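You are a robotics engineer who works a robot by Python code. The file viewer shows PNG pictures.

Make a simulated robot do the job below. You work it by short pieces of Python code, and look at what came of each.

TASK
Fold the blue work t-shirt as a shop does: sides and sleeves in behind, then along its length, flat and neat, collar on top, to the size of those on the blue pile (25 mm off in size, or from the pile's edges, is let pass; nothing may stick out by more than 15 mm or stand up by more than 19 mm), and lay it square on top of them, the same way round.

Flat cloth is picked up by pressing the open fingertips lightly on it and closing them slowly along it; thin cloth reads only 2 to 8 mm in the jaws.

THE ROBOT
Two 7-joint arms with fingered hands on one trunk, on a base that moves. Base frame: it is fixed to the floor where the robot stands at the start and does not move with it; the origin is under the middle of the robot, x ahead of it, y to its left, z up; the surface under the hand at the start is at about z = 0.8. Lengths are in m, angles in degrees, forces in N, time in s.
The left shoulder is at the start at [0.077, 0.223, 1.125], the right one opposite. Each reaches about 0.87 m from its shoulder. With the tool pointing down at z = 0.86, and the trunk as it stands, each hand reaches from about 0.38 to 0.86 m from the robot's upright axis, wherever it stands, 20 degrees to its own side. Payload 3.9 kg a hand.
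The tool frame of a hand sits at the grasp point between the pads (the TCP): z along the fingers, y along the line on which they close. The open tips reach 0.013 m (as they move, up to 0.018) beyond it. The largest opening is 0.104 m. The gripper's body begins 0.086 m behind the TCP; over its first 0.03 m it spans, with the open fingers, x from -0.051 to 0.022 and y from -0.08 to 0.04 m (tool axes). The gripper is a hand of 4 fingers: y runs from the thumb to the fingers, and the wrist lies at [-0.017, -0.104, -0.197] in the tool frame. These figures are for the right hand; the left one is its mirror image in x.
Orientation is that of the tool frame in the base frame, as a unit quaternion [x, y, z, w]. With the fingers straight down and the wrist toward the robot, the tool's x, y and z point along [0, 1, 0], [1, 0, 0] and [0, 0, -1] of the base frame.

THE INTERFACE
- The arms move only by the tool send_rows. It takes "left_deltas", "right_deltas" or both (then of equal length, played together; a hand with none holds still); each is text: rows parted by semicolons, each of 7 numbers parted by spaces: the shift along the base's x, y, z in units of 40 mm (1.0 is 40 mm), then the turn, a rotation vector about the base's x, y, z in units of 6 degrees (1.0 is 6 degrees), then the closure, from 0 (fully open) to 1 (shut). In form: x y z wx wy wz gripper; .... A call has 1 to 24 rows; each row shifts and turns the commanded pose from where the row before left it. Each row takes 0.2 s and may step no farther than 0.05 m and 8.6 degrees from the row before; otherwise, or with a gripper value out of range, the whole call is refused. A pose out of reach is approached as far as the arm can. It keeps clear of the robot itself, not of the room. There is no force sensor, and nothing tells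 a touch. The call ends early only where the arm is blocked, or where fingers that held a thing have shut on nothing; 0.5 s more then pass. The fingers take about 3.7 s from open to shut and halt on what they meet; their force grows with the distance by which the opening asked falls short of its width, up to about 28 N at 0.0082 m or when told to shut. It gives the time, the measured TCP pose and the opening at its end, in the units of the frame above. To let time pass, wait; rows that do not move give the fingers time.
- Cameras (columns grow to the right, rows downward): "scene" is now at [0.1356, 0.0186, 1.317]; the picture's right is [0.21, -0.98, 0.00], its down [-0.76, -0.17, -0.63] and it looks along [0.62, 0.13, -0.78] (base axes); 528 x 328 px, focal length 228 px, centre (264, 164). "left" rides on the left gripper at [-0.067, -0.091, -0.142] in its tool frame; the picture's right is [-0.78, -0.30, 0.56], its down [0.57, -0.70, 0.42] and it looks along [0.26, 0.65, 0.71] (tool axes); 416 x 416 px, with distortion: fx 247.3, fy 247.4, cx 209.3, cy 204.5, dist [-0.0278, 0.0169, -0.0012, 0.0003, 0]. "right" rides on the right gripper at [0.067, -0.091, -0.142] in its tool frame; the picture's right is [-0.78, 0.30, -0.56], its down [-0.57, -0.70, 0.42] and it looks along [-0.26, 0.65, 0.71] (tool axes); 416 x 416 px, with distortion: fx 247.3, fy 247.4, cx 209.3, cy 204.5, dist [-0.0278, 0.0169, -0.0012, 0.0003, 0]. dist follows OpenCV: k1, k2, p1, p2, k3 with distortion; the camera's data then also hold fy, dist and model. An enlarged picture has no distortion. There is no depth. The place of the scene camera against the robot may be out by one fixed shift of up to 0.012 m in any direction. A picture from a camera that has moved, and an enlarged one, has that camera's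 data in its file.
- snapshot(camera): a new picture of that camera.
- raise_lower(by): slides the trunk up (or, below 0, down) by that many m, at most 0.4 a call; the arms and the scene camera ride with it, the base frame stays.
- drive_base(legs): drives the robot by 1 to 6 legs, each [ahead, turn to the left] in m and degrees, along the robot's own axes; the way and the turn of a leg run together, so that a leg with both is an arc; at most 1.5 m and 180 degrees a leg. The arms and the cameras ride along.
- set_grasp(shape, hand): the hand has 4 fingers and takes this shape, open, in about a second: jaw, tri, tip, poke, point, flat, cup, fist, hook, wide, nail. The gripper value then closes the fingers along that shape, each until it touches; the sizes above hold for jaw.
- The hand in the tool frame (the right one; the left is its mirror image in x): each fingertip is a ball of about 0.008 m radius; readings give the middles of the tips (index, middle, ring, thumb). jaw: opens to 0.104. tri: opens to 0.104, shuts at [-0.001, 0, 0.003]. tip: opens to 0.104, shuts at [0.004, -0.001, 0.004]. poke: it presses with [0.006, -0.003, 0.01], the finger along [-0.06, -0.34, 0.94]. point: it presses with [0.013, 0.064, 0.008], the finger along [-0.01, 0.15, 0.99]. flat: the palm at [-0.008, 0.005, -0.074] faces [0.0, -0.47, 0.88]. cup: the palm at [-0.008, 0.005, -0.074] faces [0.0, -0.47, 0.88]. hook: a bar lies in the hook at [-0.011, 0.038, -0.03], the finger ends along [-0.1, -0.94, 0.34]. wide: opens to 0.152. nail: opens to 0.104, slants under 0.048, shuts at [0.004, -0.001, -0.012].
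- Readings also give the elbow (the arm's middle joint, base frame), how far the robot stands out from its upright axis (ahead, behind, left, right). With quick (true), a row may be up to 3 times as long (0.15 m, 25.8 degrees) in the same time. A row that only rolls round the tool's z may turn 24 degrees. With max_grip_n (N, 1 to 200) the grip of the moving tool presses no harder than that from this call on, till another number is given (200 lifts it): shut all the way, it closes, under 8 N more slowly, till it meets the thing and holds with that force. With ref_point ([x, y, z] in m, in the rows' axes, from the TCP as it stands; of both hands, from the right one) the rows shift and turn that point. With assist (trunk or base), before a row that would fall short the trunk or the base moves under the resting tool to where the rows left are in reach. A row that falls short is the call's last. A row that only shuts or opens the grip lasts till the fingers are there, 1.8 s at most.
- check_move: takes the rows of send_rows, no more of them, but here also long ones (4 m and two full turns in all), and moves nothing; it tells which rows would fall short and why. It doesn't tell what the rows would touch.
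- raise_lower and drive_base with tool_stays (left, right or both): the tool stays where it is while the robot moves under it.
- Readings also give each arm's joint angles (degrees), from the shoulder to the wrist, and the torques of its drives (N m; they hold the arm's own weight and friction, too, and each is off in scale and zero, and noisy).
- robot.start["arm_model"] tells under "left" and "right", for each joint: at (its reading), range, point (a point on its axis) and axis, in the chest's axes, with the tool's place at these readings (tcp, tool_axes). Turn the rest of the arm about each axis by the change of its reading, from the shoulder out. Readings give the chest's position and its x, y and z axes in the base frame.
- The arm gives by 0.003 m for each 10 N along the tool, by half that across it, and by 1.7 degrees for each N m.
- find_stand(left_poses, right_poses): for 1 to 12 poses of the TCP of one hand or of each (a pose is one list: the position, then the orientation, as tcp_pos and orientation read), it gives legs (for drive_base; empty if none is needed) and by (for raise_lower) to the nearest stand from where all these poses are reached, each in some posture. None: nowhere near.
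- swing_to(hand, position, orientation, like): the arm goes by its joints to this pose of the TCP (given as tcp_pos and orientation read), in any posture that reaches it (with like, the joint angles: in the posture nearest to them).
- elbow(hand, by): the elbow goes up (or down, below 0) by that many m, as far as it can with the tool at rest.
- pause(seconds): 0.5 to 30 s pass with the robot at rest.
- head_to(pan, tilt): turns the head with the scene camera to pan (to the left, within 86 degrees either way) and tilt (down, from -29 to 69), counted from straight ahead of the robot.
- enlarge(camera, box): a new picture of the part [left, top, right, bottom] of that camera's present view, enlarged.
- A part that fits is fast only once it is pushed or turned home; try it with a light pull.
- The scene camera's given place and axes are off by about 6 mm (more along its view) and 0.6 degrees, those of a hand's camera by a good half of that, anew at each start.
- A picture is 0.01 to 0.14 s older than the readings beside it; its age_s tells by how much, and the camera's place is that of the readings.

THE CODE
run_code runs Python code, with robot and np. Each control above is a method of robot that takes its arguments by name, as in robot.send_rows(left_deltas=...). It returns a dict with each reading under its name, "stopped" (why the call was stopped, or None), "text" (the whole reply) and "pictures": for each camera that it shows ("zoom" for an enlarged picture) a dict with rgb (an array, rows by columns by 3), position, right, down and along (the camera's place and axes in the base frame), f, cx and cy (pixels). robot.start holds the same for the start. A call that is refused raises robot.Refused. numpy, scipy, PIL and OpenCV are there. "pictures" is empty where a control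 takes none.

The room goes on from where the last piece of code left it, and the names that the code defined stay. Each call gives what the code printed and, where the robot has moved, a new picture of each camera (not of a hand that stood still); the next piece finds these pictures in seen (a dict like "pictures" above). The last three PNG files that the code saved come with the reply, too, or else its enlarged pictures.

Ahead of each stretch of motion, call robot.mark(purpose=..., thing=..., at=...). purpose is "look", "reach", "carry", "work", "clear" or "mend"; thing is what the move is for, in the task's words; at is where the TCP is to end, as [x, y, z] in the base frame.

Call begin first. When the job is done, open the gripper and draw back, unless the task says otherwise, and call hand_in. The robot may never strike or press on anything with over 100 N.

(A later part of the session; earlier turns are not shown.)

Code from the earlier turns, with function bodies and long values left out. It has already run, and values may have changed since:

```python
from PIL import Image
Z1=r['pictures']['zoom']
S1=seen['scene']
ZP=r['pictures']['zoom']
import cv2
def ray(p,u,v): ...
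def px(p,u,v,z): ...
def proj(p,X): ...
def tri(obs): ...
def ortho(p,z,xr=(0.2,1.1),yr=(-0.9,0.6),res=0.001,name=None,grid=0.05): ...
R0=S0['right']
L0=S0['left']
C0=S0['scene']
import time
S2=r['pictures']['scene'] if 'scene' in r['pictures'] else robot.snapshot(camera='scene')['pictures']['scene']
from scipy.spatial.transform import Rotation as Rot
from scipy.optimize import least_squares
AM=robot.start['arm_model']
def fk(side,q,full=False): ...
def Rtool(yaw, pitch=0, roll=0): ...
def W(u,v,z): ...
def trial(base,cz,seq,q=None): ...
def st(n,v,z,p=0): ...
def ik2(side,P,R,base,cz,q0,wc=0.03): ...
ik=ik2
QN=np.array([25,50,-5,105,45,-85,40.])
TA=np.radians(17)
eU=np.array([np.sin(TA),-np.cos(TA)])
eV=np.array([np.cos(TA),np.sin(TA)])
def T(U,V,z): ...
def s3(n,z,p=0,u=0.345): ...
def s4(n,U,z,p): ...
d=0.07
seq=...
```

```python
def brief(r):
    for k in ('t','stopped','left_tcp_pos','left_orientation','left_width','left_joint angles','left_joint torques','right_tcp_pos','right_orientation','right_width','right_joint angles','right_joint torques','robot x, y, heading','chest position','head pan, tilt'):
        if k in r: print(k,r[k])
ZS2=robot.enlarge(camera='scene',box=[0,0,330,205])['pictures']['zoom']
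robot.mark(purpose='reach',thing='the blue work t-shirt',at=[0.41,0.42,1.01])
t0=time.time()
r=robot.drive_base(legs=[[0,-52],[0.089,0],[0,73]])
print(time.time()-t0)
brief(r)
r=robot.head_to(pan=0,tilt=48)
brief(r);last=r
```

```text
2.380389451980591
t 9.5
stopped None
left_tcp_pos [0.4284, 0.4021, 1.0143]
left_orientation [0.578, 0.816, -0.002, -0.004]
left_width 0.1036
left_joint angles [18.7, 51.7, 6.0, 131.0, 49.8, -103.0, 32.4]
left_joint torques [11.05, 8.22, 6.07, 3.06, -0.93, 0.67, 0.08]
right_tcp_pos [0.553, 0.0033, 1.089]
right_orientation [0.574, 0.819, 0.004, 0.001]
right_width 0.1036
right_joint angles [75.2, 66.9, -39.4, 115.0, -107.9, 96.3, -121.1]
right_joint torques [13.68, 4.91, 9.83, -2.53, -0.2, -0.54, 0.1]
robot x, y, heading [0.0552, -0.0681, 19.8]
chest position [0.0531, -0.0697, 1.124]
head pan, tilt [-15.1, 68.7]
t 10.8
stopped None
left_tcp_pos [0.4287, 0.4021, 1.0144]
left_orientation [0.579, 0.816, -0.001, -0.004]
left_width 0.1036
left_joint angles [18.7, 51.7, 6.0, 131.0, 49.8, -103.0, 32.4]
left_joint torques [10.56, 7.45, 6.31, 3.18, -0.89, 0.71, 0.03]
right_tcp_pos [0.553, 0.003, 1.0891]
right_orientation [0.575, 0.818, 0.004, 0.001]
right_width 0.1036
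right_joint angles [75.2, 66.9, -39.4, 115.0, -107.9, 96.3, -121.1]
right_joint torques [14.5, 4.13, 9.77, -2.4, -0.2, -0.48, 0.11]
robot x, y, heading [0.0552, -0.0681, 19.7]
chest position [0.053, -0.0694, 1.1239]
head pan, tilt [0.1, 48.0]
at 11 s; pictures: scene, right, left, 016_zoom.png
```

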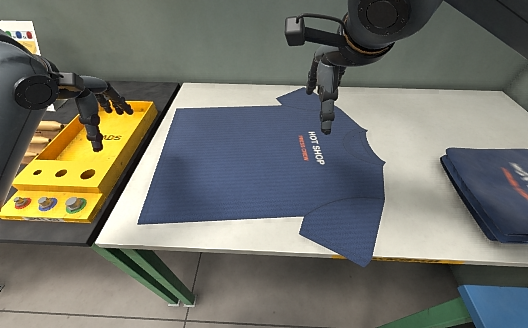

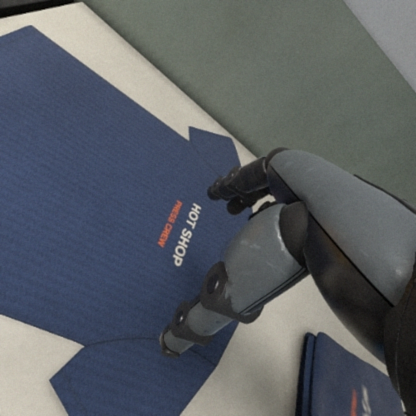

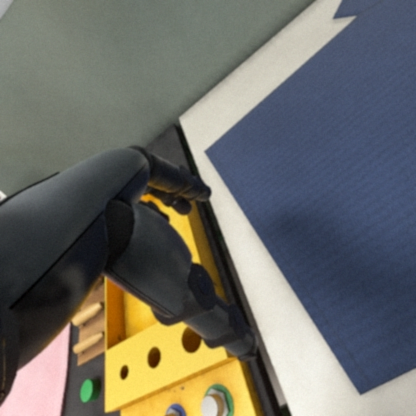

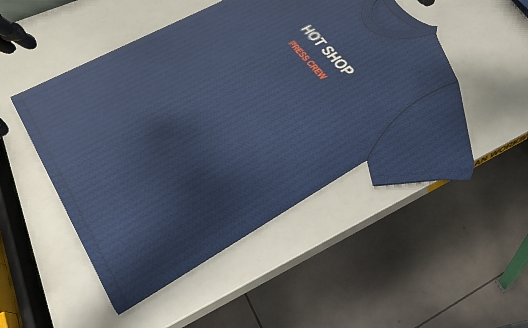

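```python
C1,R1,L1=seen['scene'],seen['right'],seen['left']
from scipy.ndimage import map_coordinates,gaussian_filter
def corr(p,o,b=None):
    # o: rotvec(3, camera axes) + shift(3, camera axes); b: world dx,dy,dyaw
    M=np.array([p['right'],p['down'],p['along']]).T
    U_,_,Vt=np.linalg.svd(M);M=U_@Vt
    pos=p['position']+M@o[3:6];M=M@Rot.from_rotvec(o[:3]).as_matrix()
    if b is not None:
        Rz=Rot.from_euler('z',b[2]).as_matrix();pos=Rz@pos+[b[0],b[1],0];M=Rz@M
    q=dict(p);q.update(position=pos,right=M[:,0],down=M[:,1],along=M[:,2]);return q
V0=np.array([[0.792,0.555],[0.333,0.361],[0.492,-0.022],[0.443,-0.022],[0.415,-0.177],[0.612,-0.217],[0.763,-0.219],[0.905,-0.157],[1.005,-0.052],[1.12,0.122],[0.993,0.209],[0.953,0.175]])
SEG=[(0,1),(1,2),(2,3),(3,4),(4,5),(5,6),(7,8),(8,9),(9,10),(10,11),(11,0)]
views=[(C0,0,0),(Z1,0,0),(S1,0,0),(S2,0,0),(ZS2,0,0),(R0,1,0),(L0,2,0),(C1,0,1),(R1,1,1),(L1,2,1)]
def edges(p,q,Vv,z,w):
    rgb=p['rgb'].astype(float);g=gaussian_filter(rgb.mean(2),0.6);H,Wd=g.shape;out=[]
    for si,(a,b) in enumerate(SEG):
        A=np.r_[Vv[a],z];B=np.r_[Vv[b],z];n=max(3,int(np.linalg.norm(A-B)/0.015))
        for t in np.linspace(0.15,0.85,n) if n<8 else np.linspace(0.05,0.95,n):
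            X=A+(B-A)*t
            if (X-q['position'])@q['along']<0.1: continue
            uv=proj(q,X)[0];tg=proj(q,X+(B-A)*0.01)[0]-uv;tg/=np.linalg.norm(tg);nr=np.array([-tg[1],tg[0]])
            if not(8<uv[0]<Wd-8 and 8<uv[1]<H-8): continue
            s=np.arange(-w,w+.01,0.25);P=uv+np.outer(s,nr)-0.5
            pr=map_coordinates(g,[P[:,1],P[:,0]],order=3,mode='nearest');gr=np.gradient(pr,0.25)
            i=np.argmax(np.abs(gr))
            if abs(gr[i])<15 or i<3 or i>len(s)-4: continue
            e=uv+s[i]*nr;sg=np.sign(gr[i])
            cd=rgb[int(np.clip(e[1]-3*sg*nr[1],0,H-1)),int(np.clip(e[0]-3*sg*nr[0],0,Wd-1))];cb=rgb[int(np.clip(e[1]+3*sg*nr[1],0,H-1)),int(np.clip(e[0]+3*sg*nr[0],0,Wd-1))]
            if cd[2]-cd[0]<15 or cb.mean()<110: continue
            ww=np.maximum(gr*sg-0.5*abs(gr[i]),0)*(abs(s-s[i])<2);e=uv+(ww@s/ww.sum())*nr
            out.append((si,e))
    return out
def rays(p,uv):
    uv=np.asarray(uv,float)
    if 'dist' in p:
        K=np.array([[p['f'],0,p['cx']],[0,p['fy'],p['cy']],[0,0,1]]);xy=cv2.undistortPoints(uv[:,None,:],K,np.array(p['dist']))[:,0]
    else: xy=(uv-[p['cx'],p['cy']])/p['f']
    return np.c_[xy,np.ones(len(xy))]
def unpack(x): return x[:24].reshape(12,2),x[24],x[25:43].reshape(3,6),x[43:46]
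def cam(x,i):
    Vv,z,o,b=unpack(x);p,c,sb=views[i];return corr(p,o[c],b if sb==0 else None)
def fit(x,ws):
  for w in ws:
    Vv,z,o,b=unpack(x)
    E=[edges(views[i][0],cam(x,i),Vv,z,w*max(1,views[i][0]['f']/250)) for i in range(len(views))]
    D=[(np.array([e[0] for e in Ei]),rays(views[i][0],[e[1] for e in Ei])) for i,Ei in enumerate(E)]
    SA=np.array(SEG)
    def f(x):
        Vv,z,o,b=unpack(x);res=[]
        for i,(si,rr) in enumerate(D):
            q=cam(x,i);M=np.array([q['right'],q['down'],q['along']])
            P=(np.c_[Vv,np.full(12,z)]-q['position'])@M.T
            l=np.cross(P[SA[si,0]],P[SA[si,1]]);l/=np.linalg.norm(l[:,:2],axis=1)[:,None]
            res.append((l*rr).sum(1)*240/0.7)
        pri=np.r_[(o/np.array([[.007]*3+[.006,.006,.008],[.004]*3+[.003]*3,[.004]*3+[.003]*3])).ravel(),b/[.004,.004,.004],(Vv-V0).ravel()/0.1]
        return np.r_[np.concatenate(res),pri]
    s=least_squares(f,x,loss='soft_l1');x=s.x
    print(w,[len(e) for e in E],np.median(np.abs(s.fun))*0.7)
  return x,s
x=np.r_[V0.ravel(),0.8,np.zeros(21)]
x,s=fit(x,[8,5,3,2.5])
Vv,zt,OFF,b=unpack(x);print(Vv,zt,OFF,b,np.sqrt(np.linalg.inv(s.jac.T@s.jac)[24,24]))
```

```text
8 [138, 140, 83, 113, 114, 75, 47, 138, 65, 64] 0.08265670320613205
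5 [140, 145, 85, 114, 116, 82, 47, 140, 76, 67] 0.08919007543674695
3 [142, 147, 86, 114, 116, 83, 50, 141, 75, 67] 0.08902044380721896
2.5 [143, 147, 86, 114, 116, 84, 50, 141, 75, 68] 0.08859560584564719
[[ 0.7864  0.5677]
 [ 0.3253  0.3657]
 [ 0.4953 -0.0224]
 [ 0.4434 -0.0224]
 [ 0.4184 -0.189 ]
 [ 0.6209 -0.2185]
 [ 0.7626 -0.2111]
 [ 0.905  -0.157 ]
 [ 1.0224 -0.0376]
 [ 1.1344  0.1282]
 [ 0.9972  0.2214]
 [ 0.9577  0.1795]] 0.7978615112346168 [[-0.001  -0.0027 -0.0114  0.0014 -0.0007 -0.0065]
 [-0.0096 -0.002  -0.0058  0.0023 -0.     -0.0034]
 [ 0.0091 -0.0033 -0.0144 -0.0086  0.0037  0.0003]] [-0.0003  0.0006 -0.0007] 0.003475577705411081
at 11 s; pictures: none, as the robot has not moved
```

```python
OFF=OFF.copy();B0=b.copy()
CI={'scene':0,'right':1,'left':2}
def cc(p,c='scene',first=False): return corr(p,OFF[CI[c]],B0 if first else None)
O=(Vv[0]+Vv[1])/2;eu=(Vv[2]+Vv[11])/2-O;eu/=np.linalg.norm(eu);ev=np.array([-eu[1],eu[0]]);YAW=np.degrees(np.arctan2(ev[1],ev[0]))
def uv_(P): P=np.atleast_2d(P)[:,:2]-O;return np.c_[P@eu,P@ev]
print(YAW,uv_(Vv))
def omap(p,z,org,e1,ur,vr,res=0.001,name=None,grid=0.05,gain=1.0):
    e2=np.array([-e1[1],e1[0]])
    us=np.arange(ur[0],ur[1],res);vs=np.arange(vr[1],vr[0],-res);U_,V_=np.meshgrid(us,vs)
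    P=np.c_[org+np.outer(U_.ravel(),e1)+np.outer(V_.ravel(),e2),np.full(U_.size,z)]
    uv=proj(p,P).astype(np.float32);uv[((P-p['position'])@p['along'])<0.02]=-10
    im=cv2.remap(np.ascontiguousarray(p['rgb']),uv[:,0].reshape(U_.shape)-0.5,uv[:,1].reshape(U_.shape)-0.5,cv2.INTER_CUBIC)
    if gain!=1: im=(255*(im/255.)**(1/gain)).astype(np.uint8)
    if grid:
        ov=im.copy();gu=np.arange(np.ceil(ur[0]/grid)*grid,ur[1],grid);gv=np.arange(np.ceil(vr[0]/grid)*grid,vr[1],grid)
        for v in gv: i=int(round((vr[1]-v)/res));cv2.line(ov,(0,i),(im.shape[1],i),(255,255,0),1)
        for u in gu: j=int(round((u-ur[0])/res));cv2.line(ov,(j,0),(j,im.shape[0]),(255,255,0),1)
        im=cv2.addWeighted(im,0.78,ov,0.22,0)
        for v in gv: cv2.putText(im,'%.2f'%v,(0,int(round((vr[1]-v)/res))),0,0.4,(255,0,0),1)
        for u in gu: cv2.putText(im,'%.2f'%u,(int(round((u-ur[0])/res))-15,12),0,0.4,(255,0,0),1)
    if name: Image.fromarray(im).save(name)
    return im
omap(cc(C1),0.798,O,eu,(-0.1,1.0),(-0.45,0.45),name='a.png')
ZP3=robot.enlarge(camera='scene',box=[400,140,528,250])['pictures']['zoom']
ZP4=robot.enlarge(camera='right',box=[290,310,400,416])['pictures']['zoom']
Image.fromarray(np.hstack([cv2.resize(ZP3['rgb'],None,fx=416/328,fy=416/328),ZP4['rgb']])).save('b.png')
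im=[omap(cc(ZP,first=True),z,np.zeros(2),eU,(0.55,1.05),(0.35,0.8),gain=1.4) for z in (0.797,0.84)]
Image.fromarray(np.hstack(im)).save('c.png')
```

```text
23.732220243407856 [[ 0.0003  0.2517]
 [-0.0003 -0.2517]
 [ 0.4233 -0.2523]
 [ 0.4024 -0.2998]
 [ 0.545  -0.3897]
 [ 0.6534 -0.2163]
 [ 0.7037 -0.0836]
 [ 0.7115  0.0686]
 [ 0.6495  0.2241]
 [ 0.5427  0.3933]
 [ 0.4022  0.3053]
 [ 0.4246  0.2523]]
at 11 s; pictures: a.png, b.png, c.png
```

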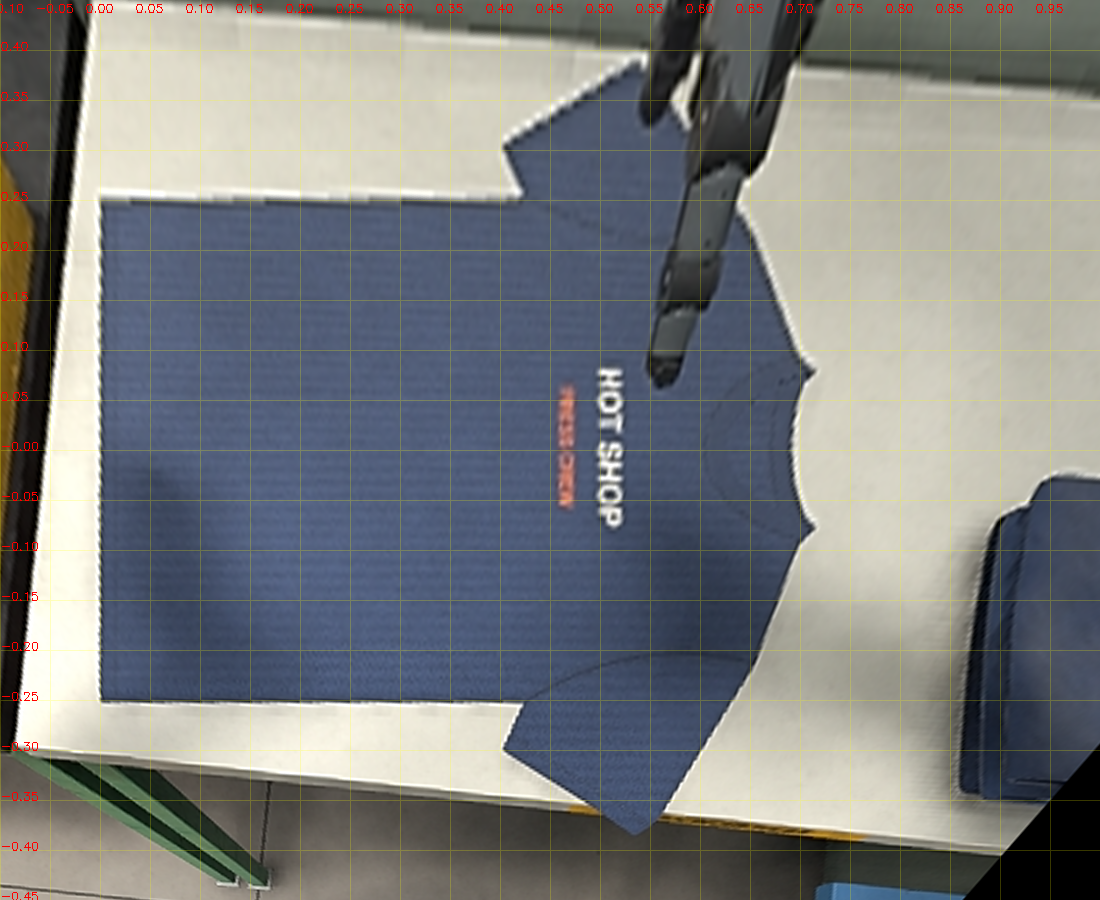

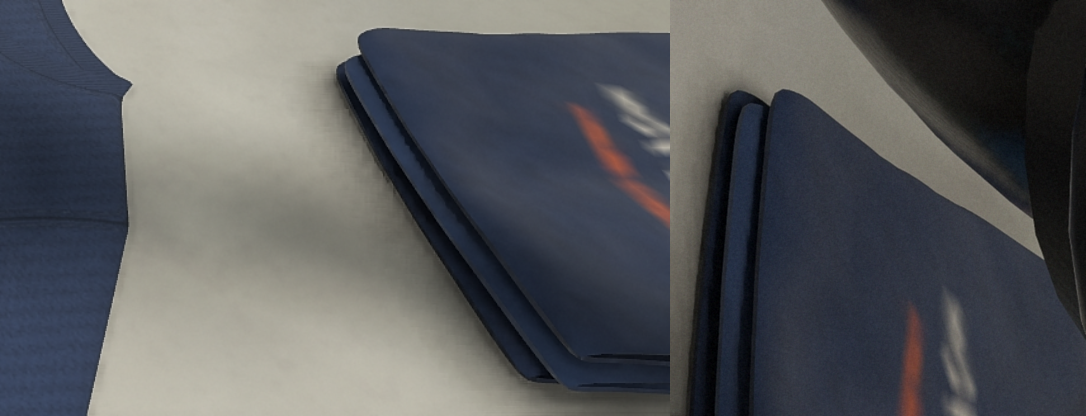

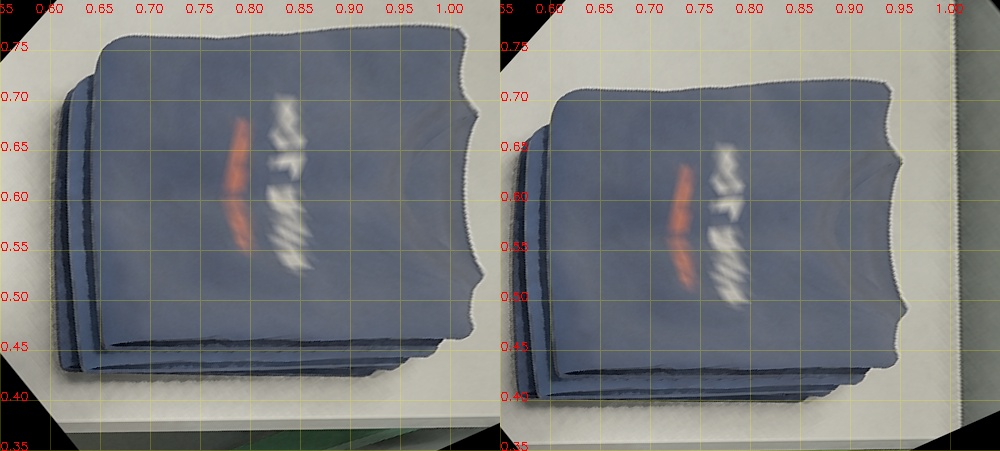

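```python
ZT=0.797
def Wp(u,v,z): return np.r_[O+u*eu+v*ev,z]
def state(r=None):
    r=r or last
    return {s:(np.array(r[s+'_tcp_pos']),Rot.from_quat(r[s+'_orientation']).as_matrix()) for s in ('left','right')}
base=(0.053,-0.0694,19.7)
PRh=Wp(0.645,-0.142,0.96);Rg=Rtool(YAW)
qh,e1,e2=ik('right',PRh,Rg,base,1.124,QN.copy());print(qh,e1,e2)
q0=np.array(last['right_joint angles'])
for t in np.linspace(0,1,11):
    p,R_,pts=fk('right',q0+(qh-q0)*t,True);print(round(t,1),p+[0,0,1.124],R_[:,2],pts[3]+[0,0,1.124])
def mkrows(P0,R0,g0,way):
    # way: list of (P,R,g,n)
    rows=[];P=np.array(P0,float);R=R0;g=g0
    for P1,R1,g1,n in way:
        dv=(np.array(P1)-P)/n/0.04;dr=np.degrees(Rot.from_matrix(R1@R.T).as_rotvec())/n/6
        for i in range(n): rows.append(np.r_[dv,dr,g+(g1-g)*(i+1)/n])
        P=np.array(P1,float);R=R1;g=g1
    return rows
def txt(rows): return '; '.join(' '.join('%.4f'%v for v in r) for r in rows)
S=state()
rows=mkrows(*S['right'],0,[(Wp(0.645,-0.142,0.815),Rg,0.4,8),(Wp(0.645,0.05,1.07),Rg,1,8),(Wp(0.645,-0.19,0.82),Rtool(YAW,15),1,8)])
print(robot.check_move(right_deltas=txt(rows))['text'])
```

```text
[ 19.3974  81.1744 -14.6174 124.021   62.6261 -68.4988  40.903 ] 0.0010598489980012454 0.00021301813049451898
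0.0 [ 0.4949 -0.1006  1.0893] [ 0.0073  0.0026 -1.    ] [ 0.2903 -0.4263  1.1724]
0.1 [ 0.4556 -0.028   1.1013] [-0.1762  0.4766 -0.8613] [ 0.2805 -0.437   1.1564]
0.2 [0.4245 0.0217 1.1564] [-0.3094  0.8348 -0.4555] [ 0.2691 -0.4472  1.1419]
0.3 [0.4233 0.0346 1.2356] [-0.2509  0.9639  0.0893] [ 0.2563 -0.4567  1.1291]
0.4 [0.46   0.0073 1.3078] [0.039  0.8351 0.5488] [ 0.2423 -0.4655  1.1179]
0.5 [ 0.5247 -0.0525  1.3434] [0.4639 0.5179 0.7188] [ 0.2275 -0.4736  1.1086]
0.6 [ 0.5952 -0.1288  1.3261] [0.8384 0.1483 0.5245] [ 0.2119 -0.4809  1.1011]
0.7 [ 0.646  -0.2038  1.2581] [ 0.9893 -0.1338  0.0585] [ 0.196  -0.4874  1.0955]
0.8 [ 0.6587 -0.2636  1.1576] [ 0.8461 -0.2437 -0.4742] [ 0.1799 -0.4931  1.0918]
0.9 [ 0.6274 -0.3015  1.0502] [ 0.4684 -0.1784 -0.8654] [ 0.1639 -0.4981  1.0899]
1.0 [ 0.5579 -0.3182  0.96  ] [ 0. -0. -1.] [ 0.1482 -0.5023  1.0897]
right hand would fall short: row 15, 16 (row 15: joint 7 at its end (1 is at the shoulder); short by 0.008 m and 0.0 degrees; another posture of the arm reaches the last pose; with assist the robot looks for a place from which the rows are in reach)
right fingertips at the last pose, as now bent (base frame): [[0.69, -0.165, 0.832], [0.7, -0.186, 0.831], [0.709, -0.208, 0.835], [0.589, -0.223, 0.803]]
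at 11 s; pictures: scene
```

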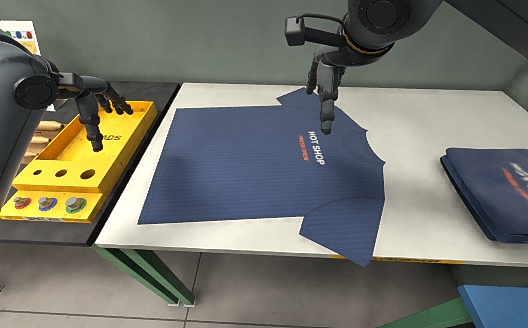

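```python
robot.mark(purpose='reach',thing='the blue work t-shirt, near shoulder',at=[float(v) for v in Wp(0.645,-0.142,0.815)])
try:
    r=robot.swing_to(hand='right',position=[float(v) for v in PRh],orientation=[float(v) for v in Rot.from_matrix(Rg).as_quat()],like=[25,66,-20,120,52,-70,35])
    brief(r);last=r
except robot.Refused as e: print('refused',e)
```

```text
t 15.0
stopped None
left_tcp_pos [0.4287, 0.402, 1.0143]
left_orientation [0.578, 0.816, -0.001, -0.003]
left_width 0.1036
left_joint angles [18.6, 51.6, 6.0, 131.0, 49.7, -102.9, 32.3]
left_joint torques [10.74, 7.73, 6.44, 3.28, -0.89, 0.73, 0.05]
right_tcp_pos [0.6855, -0.1813, 0.9603]
right_orientation [0.546, 0.838, 0.001, -0.002]
right_width 0.104
right_joint angles [17.2, 72.9, -9.3, 123.6, 58.9, -74.8, 37.3]
right_joint torques [10.73, 9.7, 10.87, 1.47, -1.07, 0.55, 0.08]
robot x, y, heading [0.0552, -0.0681, 19.7]
chest position [0.0531, -0.0692, 1.1247]
head pan, tilt [0.1, 47.9]
at 15 s; pictures: scene, right
```

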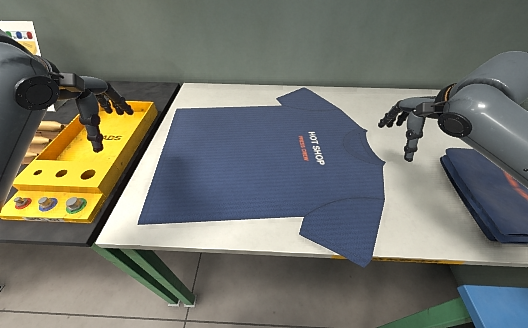

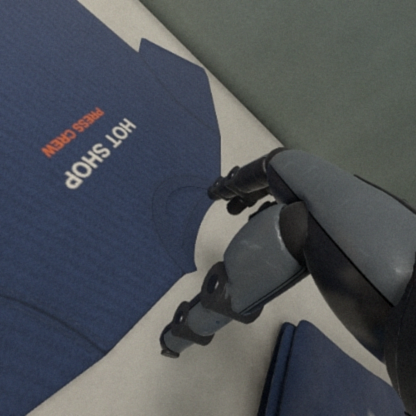

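```python
R2,C2=seen['right'],seen['scene']
G={'left':0.,'right':0.}
CMD=state()
def go(L=None,R=None,check=False,meas=False,**kw):
    global last,CMD
    S=state() if meas else CMD;a={}
    for s,w in (('left',L),('right',R)):
        if w is not None: a[s+'_deltas']=txt(mkrows(*S[s],G[s],w))
    if check: print(robot.check_move(**a)['text']);return
    r=robot.send_rows(**a,**kw);last=r
    for s,w in (('left',L),('right',R)):
        if w is not None: CMD[s]=(np.array(w[-1][0]),w[-1][1]);G[s]=w[-1][2]
    if r['stopped']: print('STOPPED',r['stopped']);CMD=state()
    return r
def show(r=None):
    r=r or last
    for s in ('left','right'):
        P=np.array(r[s+'_tcp_pos']);R_=Rot.from_quat(r[s+'_orientation']).as_matrix()
        print(s,'uv',uv_(P)[0],'z',P[2],'err',np.round((P-CMD[s][0])*1000,1),np.round(np.degrees(Rot.from_matrix(R_@CMD[s][1].T).as_rotvec()),1),'w',r[s+'_width'],'q',r[s+'_joint angles'],'tq',r[s+'_joint torques'])
        print('   tips',r[s+'_fingertips'],'tip z',np.round((np.array(r[s+'_fingertips'])@R_.T+P)[:,2],4))
    print('t',r['t'],'chest',r['chest position'],r['robot x, y, heading'])
UL,UR=0.025,0.645
robot.mark(purpose='reach',thing='the blue work t-shirt, near fold line at hem and shoulder',at=[float(v) for v in Wp(UR,-0.142,0.815)])
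r=go([(Wp(UL,-0.142,0.87),Rg,0.28,6),(Wp(UL,-0.142,0.835),Rg,0.35,3)],[(Wp(UR,-0.142,0.87),Rg,0.28,6),(Wp(UR,-0.142,0.835),Rg,0.35,3)],meas=True)
show()
```

```text
left uv [ 0.025  -0.1418] z 0.8347 err [ 0.2  0.  -0.3] [-0.1  0.1 -0.1] w 0.068 q [-0.1, 44.2, -9.9, 127.3, 25.2, -79.7, 35.7] tq [8.25, 5.55, 6.16, 6.4, -1.22, 0.74, 0.07]
   tips [[-0.0109, 0.0411, 0.004], [0.0104, 0.0419, 0.0036], [0.0338, 0.0418, -0.0002], [-0.0003, -0.0421, 0.0034]] tip z [0.8306 0.831  0.8348 0.8314]
right uv [ 0.645  -0.1418] z 0.8338 err [ 0.1  0.1 -1.2] [-0.3  0.   0.1] w 0.0684 q [9.3, 65.4, -20.0, 118.8, 42.4, -62.7, 37.7] tq [10.28, 8.58, 10.3, 2.82, -1.18, 0.65, 0.12]
   tips [[0.0107, 0.0409, 0.0042], [-0.0108, 0.0414, 0.0046], [-0.0334, 0.0415, -0.0003], [-0.0005, -0.0428, 0.0029]] tip z [0.8295 0.8291 0.8341 0.831 ]
t 17.3 chest [0.053, -0.0692, 1.1247] [0.0552, -0.0681, 19.7]
at 17 s; pictures: scene, right, left
```

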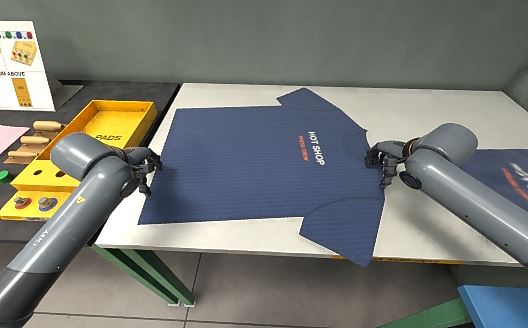

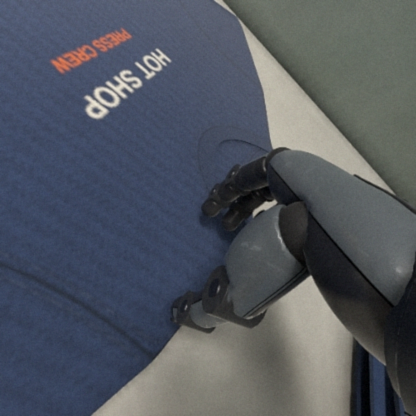

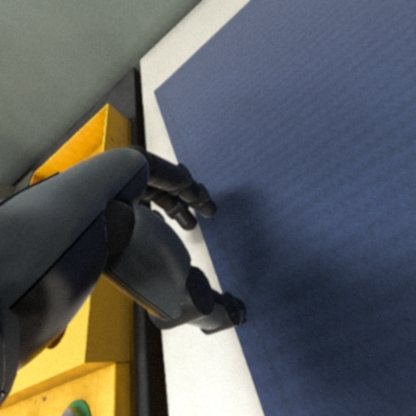

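```python
R3,L3,C3=seen['right'],seen['left'],seen['scene']
views+= [(R2,1,1),(C2,0,1),(R3,1,1),(L3,2,1)]
x2,s=fit(x.copy(),[6,4,3])
a,z2,o2,b2=unpack(x2);print(uv_(a),z2,o2,b2,np.sqrt(np.linalg.inv(s.jac.T@s.jac)[24,24]))
ims=[]
for sd,p in (('left',L3),('right',R3)):
    q=corr(p,o2[CI[sd]]);P,R_=state()[sd];tips=np.array(last[sd+'_fingertips'])@R_.T+P
    im=cv2.resize(p['rgb'],None,fx=2,fy=2,interpolation=cv2.INTER_CUBIC)
    im=(255*(im/255.)**0.7).astype(np.uint8)
    for t_ in tips:
        c=proj(q,t_)[0]*2;rr=0.008*247*2/((t_-q['position'])@q['along']);cv2.circle(im,(int(c[0]),int(c[1])),int(rr),(255,0,0),1)
        c=proj(q,np.r_[t_[:2],z2])[0]*2;cv2.circle(im,(int(c[0]),int(c[1])),3,(0,255,0),-1)
    ims.append(im[200:800,150:750])
Image.fromarray(np.hstack(ims)).save('a.png')
```

```text
6 [141, 146, 86, 114, 116, 80, 48, 141, 74, 68, 52, 150, 24, 38] 0.1168391552766268
4 [139, 144, 84, 113, 115, 81, 47, 139, 76, 66, 52, 148, 25, 37] 0.11488608378226184
3 [139, 143, 83, 113, 115, 80, 48, 138, 74, 66, 51, 148, 26, 37] 0.1146291692760193
[[ 0.0028  0.2411]
 [ 0.0024 -0.2559]
 [ 0.4208 -0.2561]
 [ 0.4002 -0.3031]
 [ 0.5416 -0.3918]
 [ 0.6487 -0.2201]
 [ 0.7013 -0.0826]
 [ 0.7035  0.0655]
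 [ 0.6473  0.2117]
 [ 0.5394  0.3824]
 [ 0.4     0.2945]
 [ 0.4234  0.2417]] 0.8037552228640406 [[-0.0012 -0.0021 -0.0123  0.0003 -0.0002 -0.007 ]
 [-0.0101  0.     -0.0083 -0.0008  0.0005 -0.007 ]
 [ 0.0152 -0.0055 -0.0149 -0.0045  0.0084 -0.0028]] [ 0.0001  0.0003 -0.0011] 0.0012467301086486495
at 17 s; pictures: a.png
```

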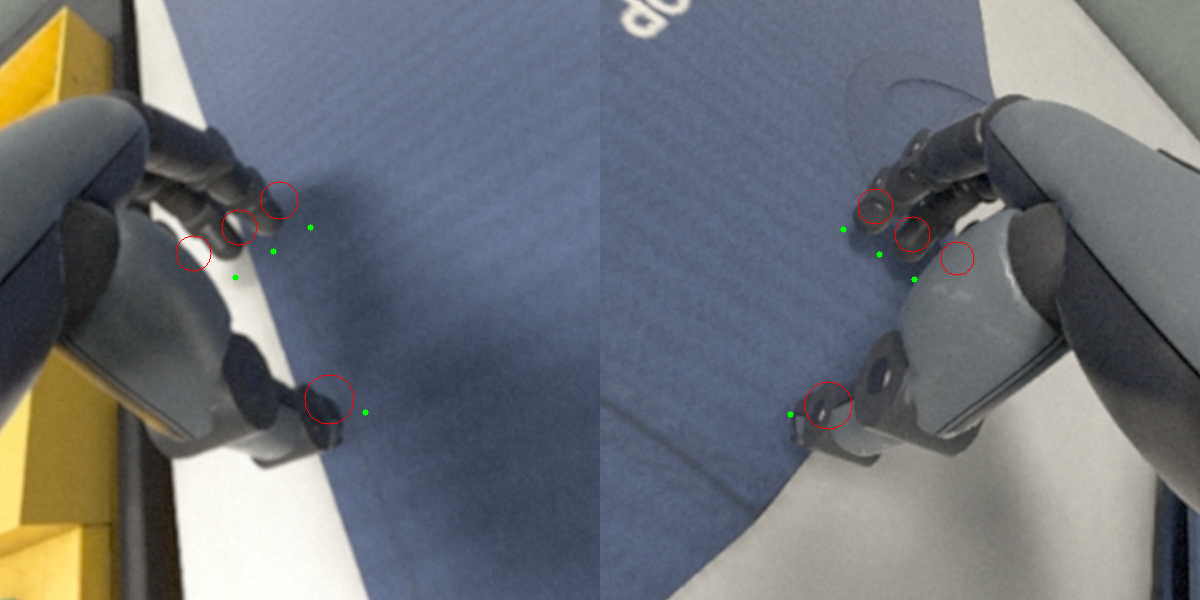

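```python
VN=-0.145
for z,n in ((0.819,2),(0.814,1)):
    go([(Wp(UL,VN,z),Rg,0.35,n)],[(Wp(UR,VN,z+0.001),Rg,0.35,n)]);show()
```

```text
left uv [ 0.025  -0.1456] z 0.819 err [-0.5 -0.3  0. ] [-0.1  0.1 -0.1] w 0.0688 q [-1.8, 43.6, -10.8, 126.6, 23.4, -77.4, 35.6] tq [7.97, 5.45, 6.18, 6.35, -1.1, 0.74, 0.04]
   tips [[-0.0109, 0.0411, 0.004], [0.0104, 0.0419, 0.0036], [0.0338, 0.0418, -0.0002], [-0.0003, -0.0421, 0.0034]] tip z [0.8149 0.8153 0.8191 0.8157]
right uv [ 0.6449 -0.1455] z 0.819 err [-0.5 -0.1 -1. ] [-0.3 -0.1  0.1] w 0.0684 q [8.0, 64.7, -20.9, 118.4, 40.5, -61.3, 37.9] tq [10.93, 8.47, 9.85, 2.76, -1.14, 0.66, 0.09]
   tips [[0.0107, 0.0409, 0.0042], [-0.0108, 0.0414, 0.0046], [-0.0334, 0.0415, -0.0003], [0.0003, -0.0425, 0.0035]] tip z [0.8147 0.8144 0.8194 0.8155]
t 18.0 chest [0.053, -0.0693, 1.1247] [0.0552, -0.0681, 19.7]
left uv [ 0.025  -0.1459] z 0.8151 err [-0.8 -0.4  1.1] [-0.2 -0.  -0.2] w 0.0688 q [-2.1, 43.5, -11.1, 126.3, 23.1, -76.8, 35.6] tq [8.02, 5.74, 6.04, 6.62, -1.15, 0.74, 0.03]
   tips [[-0.0109, 0.0411, 0.004], [0.0104, 0.0419, 0.0036], [0.0338, 0.0418, -0.0002], [-0.0003, -0.0421, 0.0034]] tip z [0.8111 0.8114 0.8152 0.8117]
right uv [ 0.6448 -0.1445] z 0.8166 err [0.4 0.4 1.6] [-0.3 -0.4  0.1] w 0.0684 q [7.9, 64.3, -21.2, 118.0, 39.8, -60.7, 37.9] tq [8.37, 7.86, 8.15, 2.63, -0.79, 0.39, 0.13]
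   tips [[0.0107, 0.0409, 0.0042], [-0.0111, 0.0411, 0.0047], [-0.0334, 0.0415, -0.0003], [0.0003, -0.0425, 0.0035]] tip z [0.8125 0.8122 0.8173 0.8129]
t 18.5 chest [0.0526, -0.0695, 1.1247] [0.0552, -0.0681, 19.7]
at 19 s; pictures: scene, right, left
```

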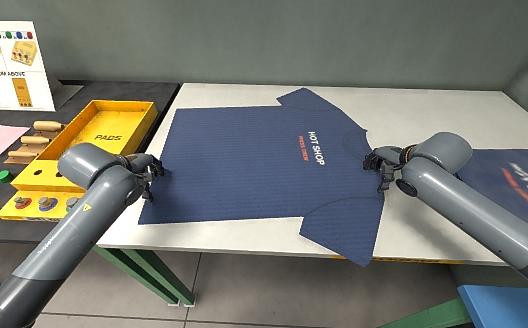

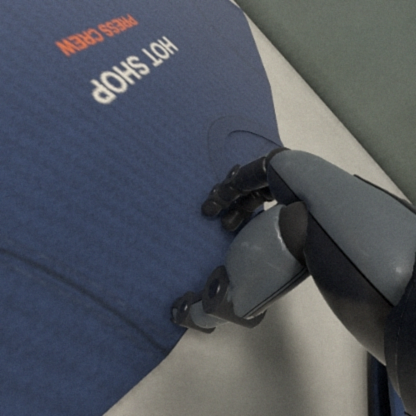

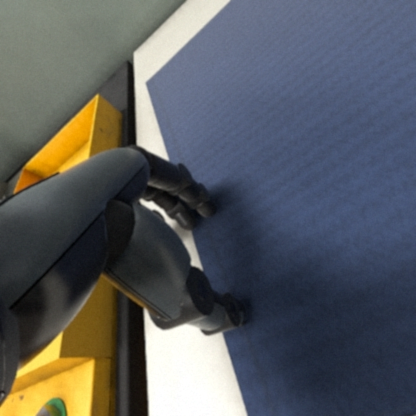

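```python
go([(Wp(UL,VN,0.811),Rg,0.35,1)],[(Wp(UR,VN,0.8145),Rg,0.35,1)]);show()
```

```text
left uv [ 0.0248 -0.1458] z 0.813 err [-0.8 -0.2  2. ] [-0.  -0.3 -0.1] w 0.0688 q [-2.3, 43.3, -11.3, 126.0, 22.6, -76.2, 35.6] tq [6.4, 5.42, 4.9, 5.23, -0.74, 0.2, -0.01]
   tips [[-0.0109, 0.0411, 0.004], [0.0104, 0.0419, 0.0036], [0.0338, 0.0418, -0.0002], [-0.0003, -0.0421, 0.0034]] tip z [0.8092 0.8095 0.8133 0.8094]
right uv [ 0.6447 -0.1446] z 0.8167 err [0.3 0.4 2.2] [-0.2 -0.5  0.1] w 0.0684 q [7.8, 64.2, -21.2, 118.0, 39.6, -60.6, 37.9] tq [8.17, 8.32, 8.48, 2.79, -0.77, 0.23, 0.14]
   tips [[0.0107, 0.0409, 0.0042], [-0.0111, 0.0411, 0.0047], [-0.0334, 0.0415, -0.0003], [0.0003, -0.0425, 0.0035]] tip z [0.8127 0.8124 0.8175 0.8129]
t 19.2 chest [0.0523, -0.0698, 1.1247] [0.0552, -0.0681, 19.7]
at 19 s; pictures: scene
```

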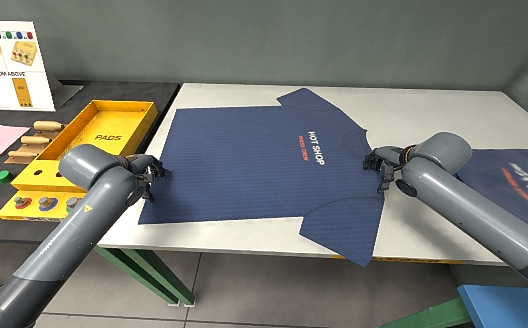

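```python
robot.mark(purpose='work',thing='the blue work t-shirt: pinch the near fold line',at=[float(v) for v in Wp(UR,VN,0.815)])
t0=time.time()
go([(Wp(UL,VN,0.811),Rg,1,15),(Wp(UL,VN,0.811),Rg,1,2)],[(Wp(UR,VN,0.8145),Rg,1,15),(Wp(UR,VN,0.8145),Rg,1,2)]);show();print(time.time()-t0)
def bright(im,g=0.65): return (255*(im/255.)**g).astype(np.uint8)
def hands(name='h.png',bl=[140,150,340,350],br=[100,150,300,350]):
    a=robot.enlarge(camera='left',box=bl)['pictures']['zoom'];b=robot.enlarge(camera='right',box=br)['pictures']['zoom']
    Image.fromarray(cv2.resize(bright(np.hstack([a['rgb'],b['rgb']])),None,fx=1.5,fy=1.5,interpolation=cv2.INTER_CUBIC)).save(name);return a,b
hands();
```

```text
left uv [ 0.0251 -0.1458] z 0.813 err [-0.7 -0.4  2. ] [-0.1 -0.2 -0.1] w 0.008 q [-2.2, 43.3, -11.3, 126.0, 22.7, -76.3, 35.6] tq [6.68, 5.9, 5.2, 5.38, -0.86, 0.19, 0.0]
   tips [[-0.0077, 0.0126, 0.0043], [0.0108, 0.0118, 0.0047], [0.0305, 0.0071, 0.0001], [-0.001, -0.005, -0.0003]] tip z [0.8088 0.8083 0.8128 0.8133]
right uv [ 0.6445 -0.1442] z 0.8163 err [0.5 0.8 1.8] [-0.2 -0.3  0.1] w 0.0068 q [8.0, 64.2, -21.3, 117.9, 39.8, -60.8, 37.9] tq [7.84, 8.59, 7.47, 1.93, -0.69, -0.2, 0.05]
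   tips [[0.0075, 0.0105, 0.0028], [-0.0108, 0.0116, 0.0038], [-0.0299, 0.007, 0.0009], [0.0011, -0.0053, -0.0001]] tip z [0.8135 0.8126 0.8156 0.8164]
t 24.8 chest [0.0525, -0.0697, 1.1246] [0.0552, -0.0681, 19.7]
51.90523028373718
at 25 s; pictures: scene, right, left, h.png
```

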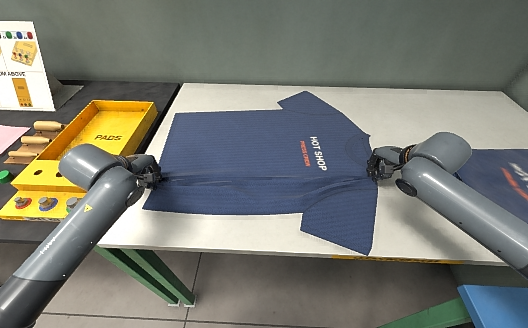

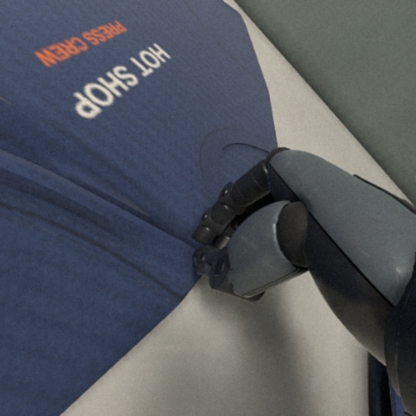

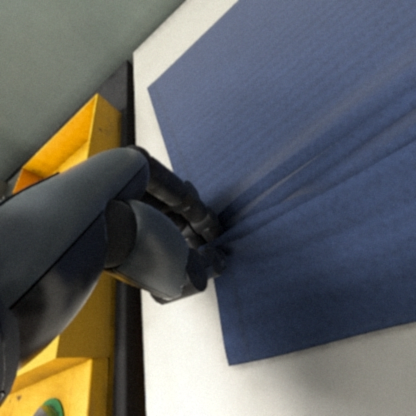

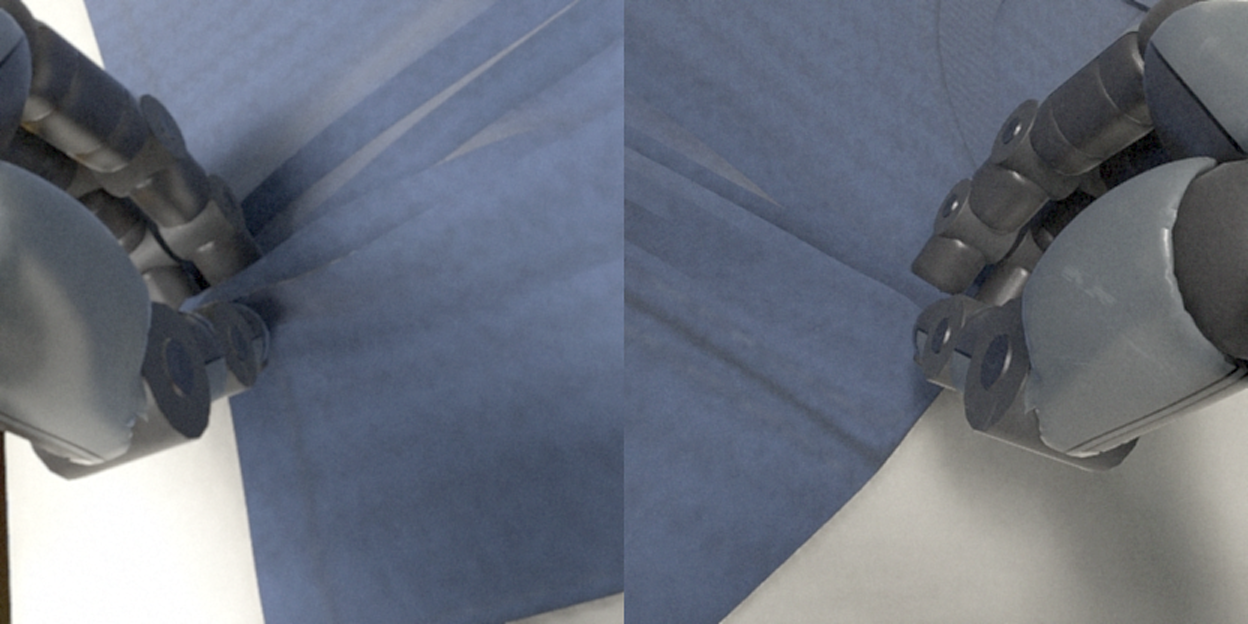

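```python
def smap(name='a.png',z=0.80,ur=(-0.1,0.85),vr=(-0.45,0.45),box=None,gain=1.5):
    p=robot.enlarge(camera='scene',box=box or [120,70,420,280])['pictures']['zoom']
    omap(cc(p),z,O,eu,ur,vr,name=name,gain=gain);return p
p=smap()
```

```text
at 25 s; pictures: a.png
```

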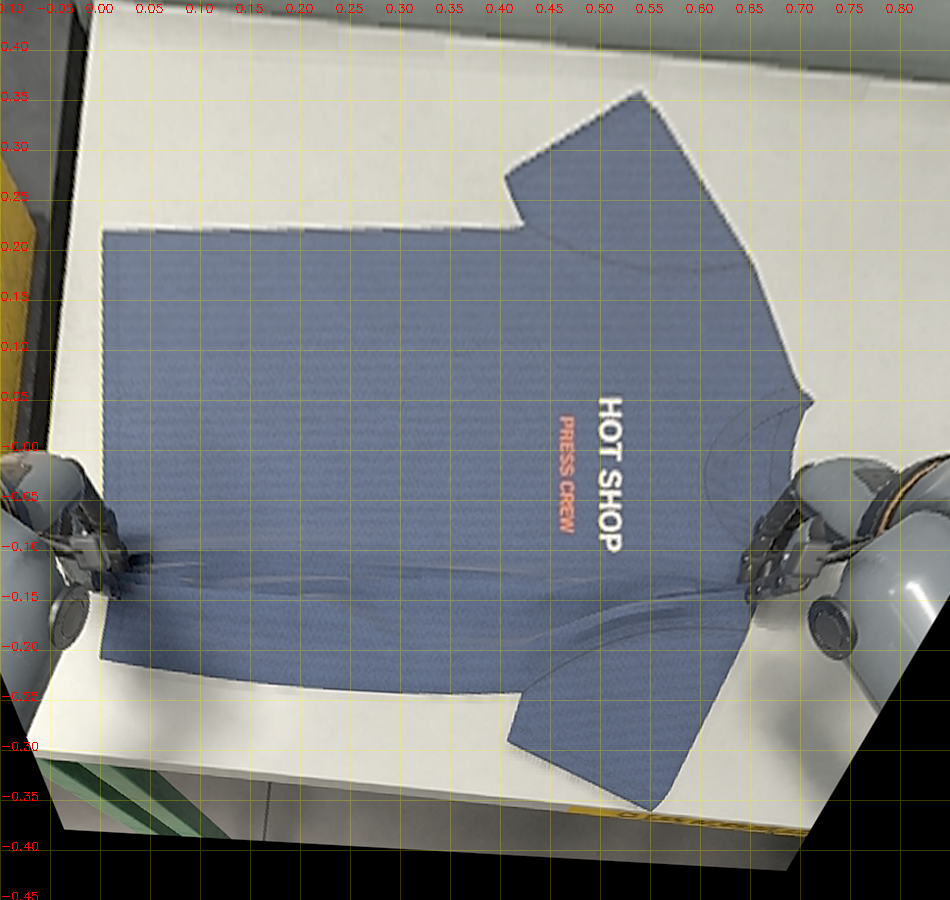

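```python
robot.mark(purpose='work',thing='the blue work t-shirt: fold the near side and sleeve in behind',at=[float(v) for v in Wp(UR,0.05,1.06)])
def both(pts,**kw):
    # pts: (v,z,pitch,spread,g,n)
    return go([(Wp(UL-e,v,z-0.003),Rtool(YAW,p),g,n) for v,z,p,e,g,n in pts],[(Wp(UR+e,v,z),Rtool(YAW,p),g,n) for v,z,p,e,g,n in pts],**kw)
both([(-0.14,0.83,0,0.001,1,2),(-0.085,0.90,0,0.002,1,4)]);show()
hands(bl=[100,100,400,400],br=[16,100,316,400]);
```

```text
left uv [ 0.0228 -0.0856] z 0.8978 err [-0.6 -0.   0.8] [-0.1  0.1 -0.1] w 0.0076 q [15.2, 45.5, -9.0, 119.4, 32.5, -86.7, 34.0] tq [11.11, 6.61, 6.94, 5.48, -1.18, 0.67, 0.04]
   tips [[-0.0075, 0.0141, 0.0049], [0.0108, 0.0118, 0.0047], [0.0305, 0.0071, 0.0001], [-0.001, -0.005, -0.0003]] tip z [0.8929 0.8931 0.8977 0.8981]
right uv [ 0.6469 -0.0843] z 0.8991 err [ 0.6  0.4 -0.9] [-0.3  0.   0.1] w 0.0056 q [25.6, 63.1, -22.1, 110.1, 49.9, -70.4, 33.4] tq [14.15, 8.94, 10.41, 2.25, -1.22, 0.63, 0.06]
   tips [[0.0073, 0.0116, 0.004], [-0.0108, 0.0116, 0.0038], [-0.0295, 0.0057, 0.0014], [0.0011, -0.0053, -0.0001]] tip z [0.895  0.8953 0.8978 0.8992]
t 27.0 chest [0.0531, -0.0696, 1.1246] [0.0552, -0.0681, 19.7]
at 27 s; pictures: scene, right, left, h.png
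```

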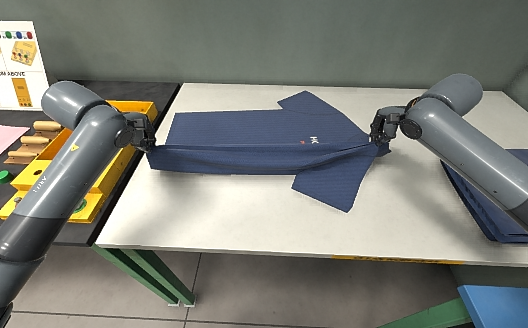

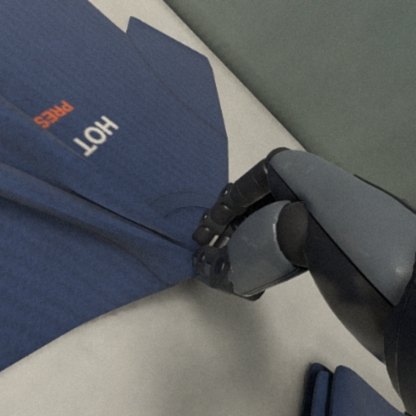

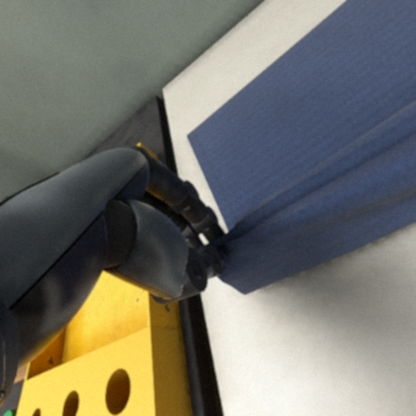

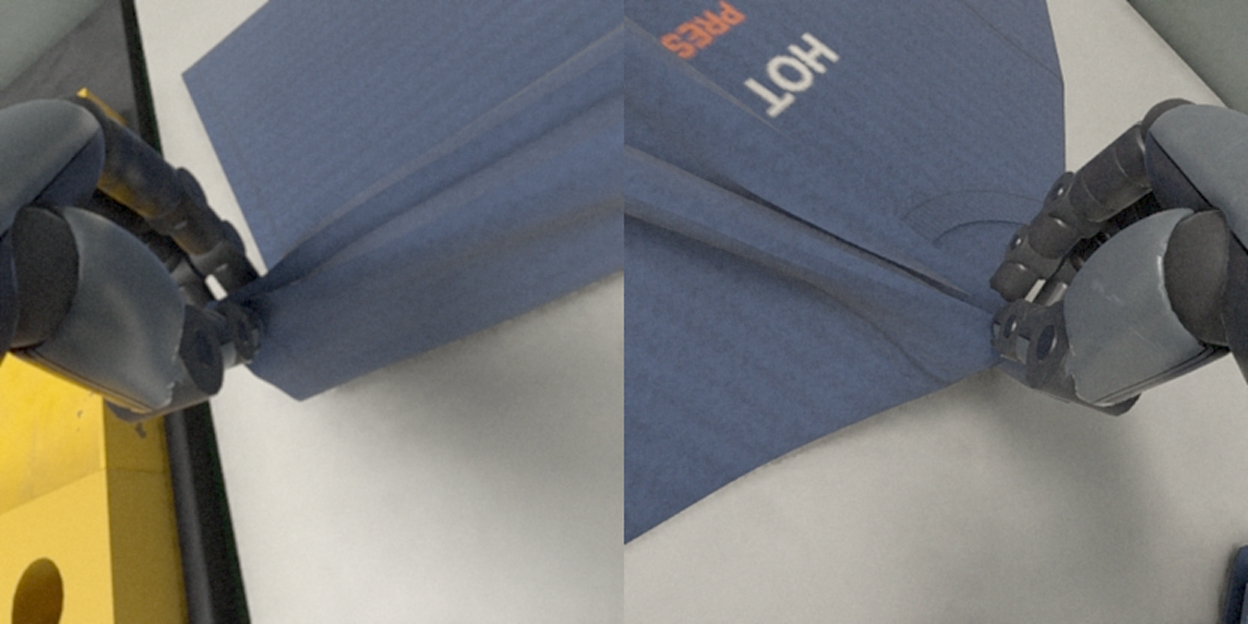

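```python
both([(0.065,1.06,0,0.003,1,9)]);show()
p=robot.enlarge(camera='scene',box=[110,40,430,240])['pictures']['zoom'];Image.fromarray(cv2.resize(bright(p['rgb']),None,fx=2,fy=2,interpolation=cv2.INTER_CUBIC)).save('a.png')
```

```text
left uv [0.0214 0.0651] z 1.0568 err [-0.1  0.6 -0.2] [0.2 0.  0.1] w 0.0076 q [58.1, 43.7, -16.9, 79.1, 41.0, -90.9, 23.8] tq [18.33, 8.19, 6.39, 5.3, -1.12, 0.66, 0.03]
   tips [[-0.0077, 0.0132, 0.0044], [0.0108, 0.0118, 0.0047], [0.0305, 0.0071, 0.0001], [-0.001, -0.005, -0.0003]] tip z [1.0524 1.0521 1.0568 1.0571]
right uv [0.6472 0.0654] z 1.0591 err [ 0.   0.9 -0.9] [-0.1 -0.2 -0.2] w 0.0056 q [69.8, 47.0, -32.3, 63.9, 55.7, -79.2, 16.5] tq [21.13, 8.44, 8.34, 3.13, -1.13, 0.63, 0.11]
   tips [[0.0073, 0.0116, 0.004], [-0.0108, 0.0116, 0.0038], [-0.0295, 0.0057, 0.0014], [0.0007, -0.0038, -0.0001]] tip z [1.0551 1.0554 1.0578 1.0592]
t 30.8 chest [0.0531, -0.0693, 1.1246] [0.0552, -0.0681, 19.7]
at 31 s; pictures: scene, right, left, a.png
```

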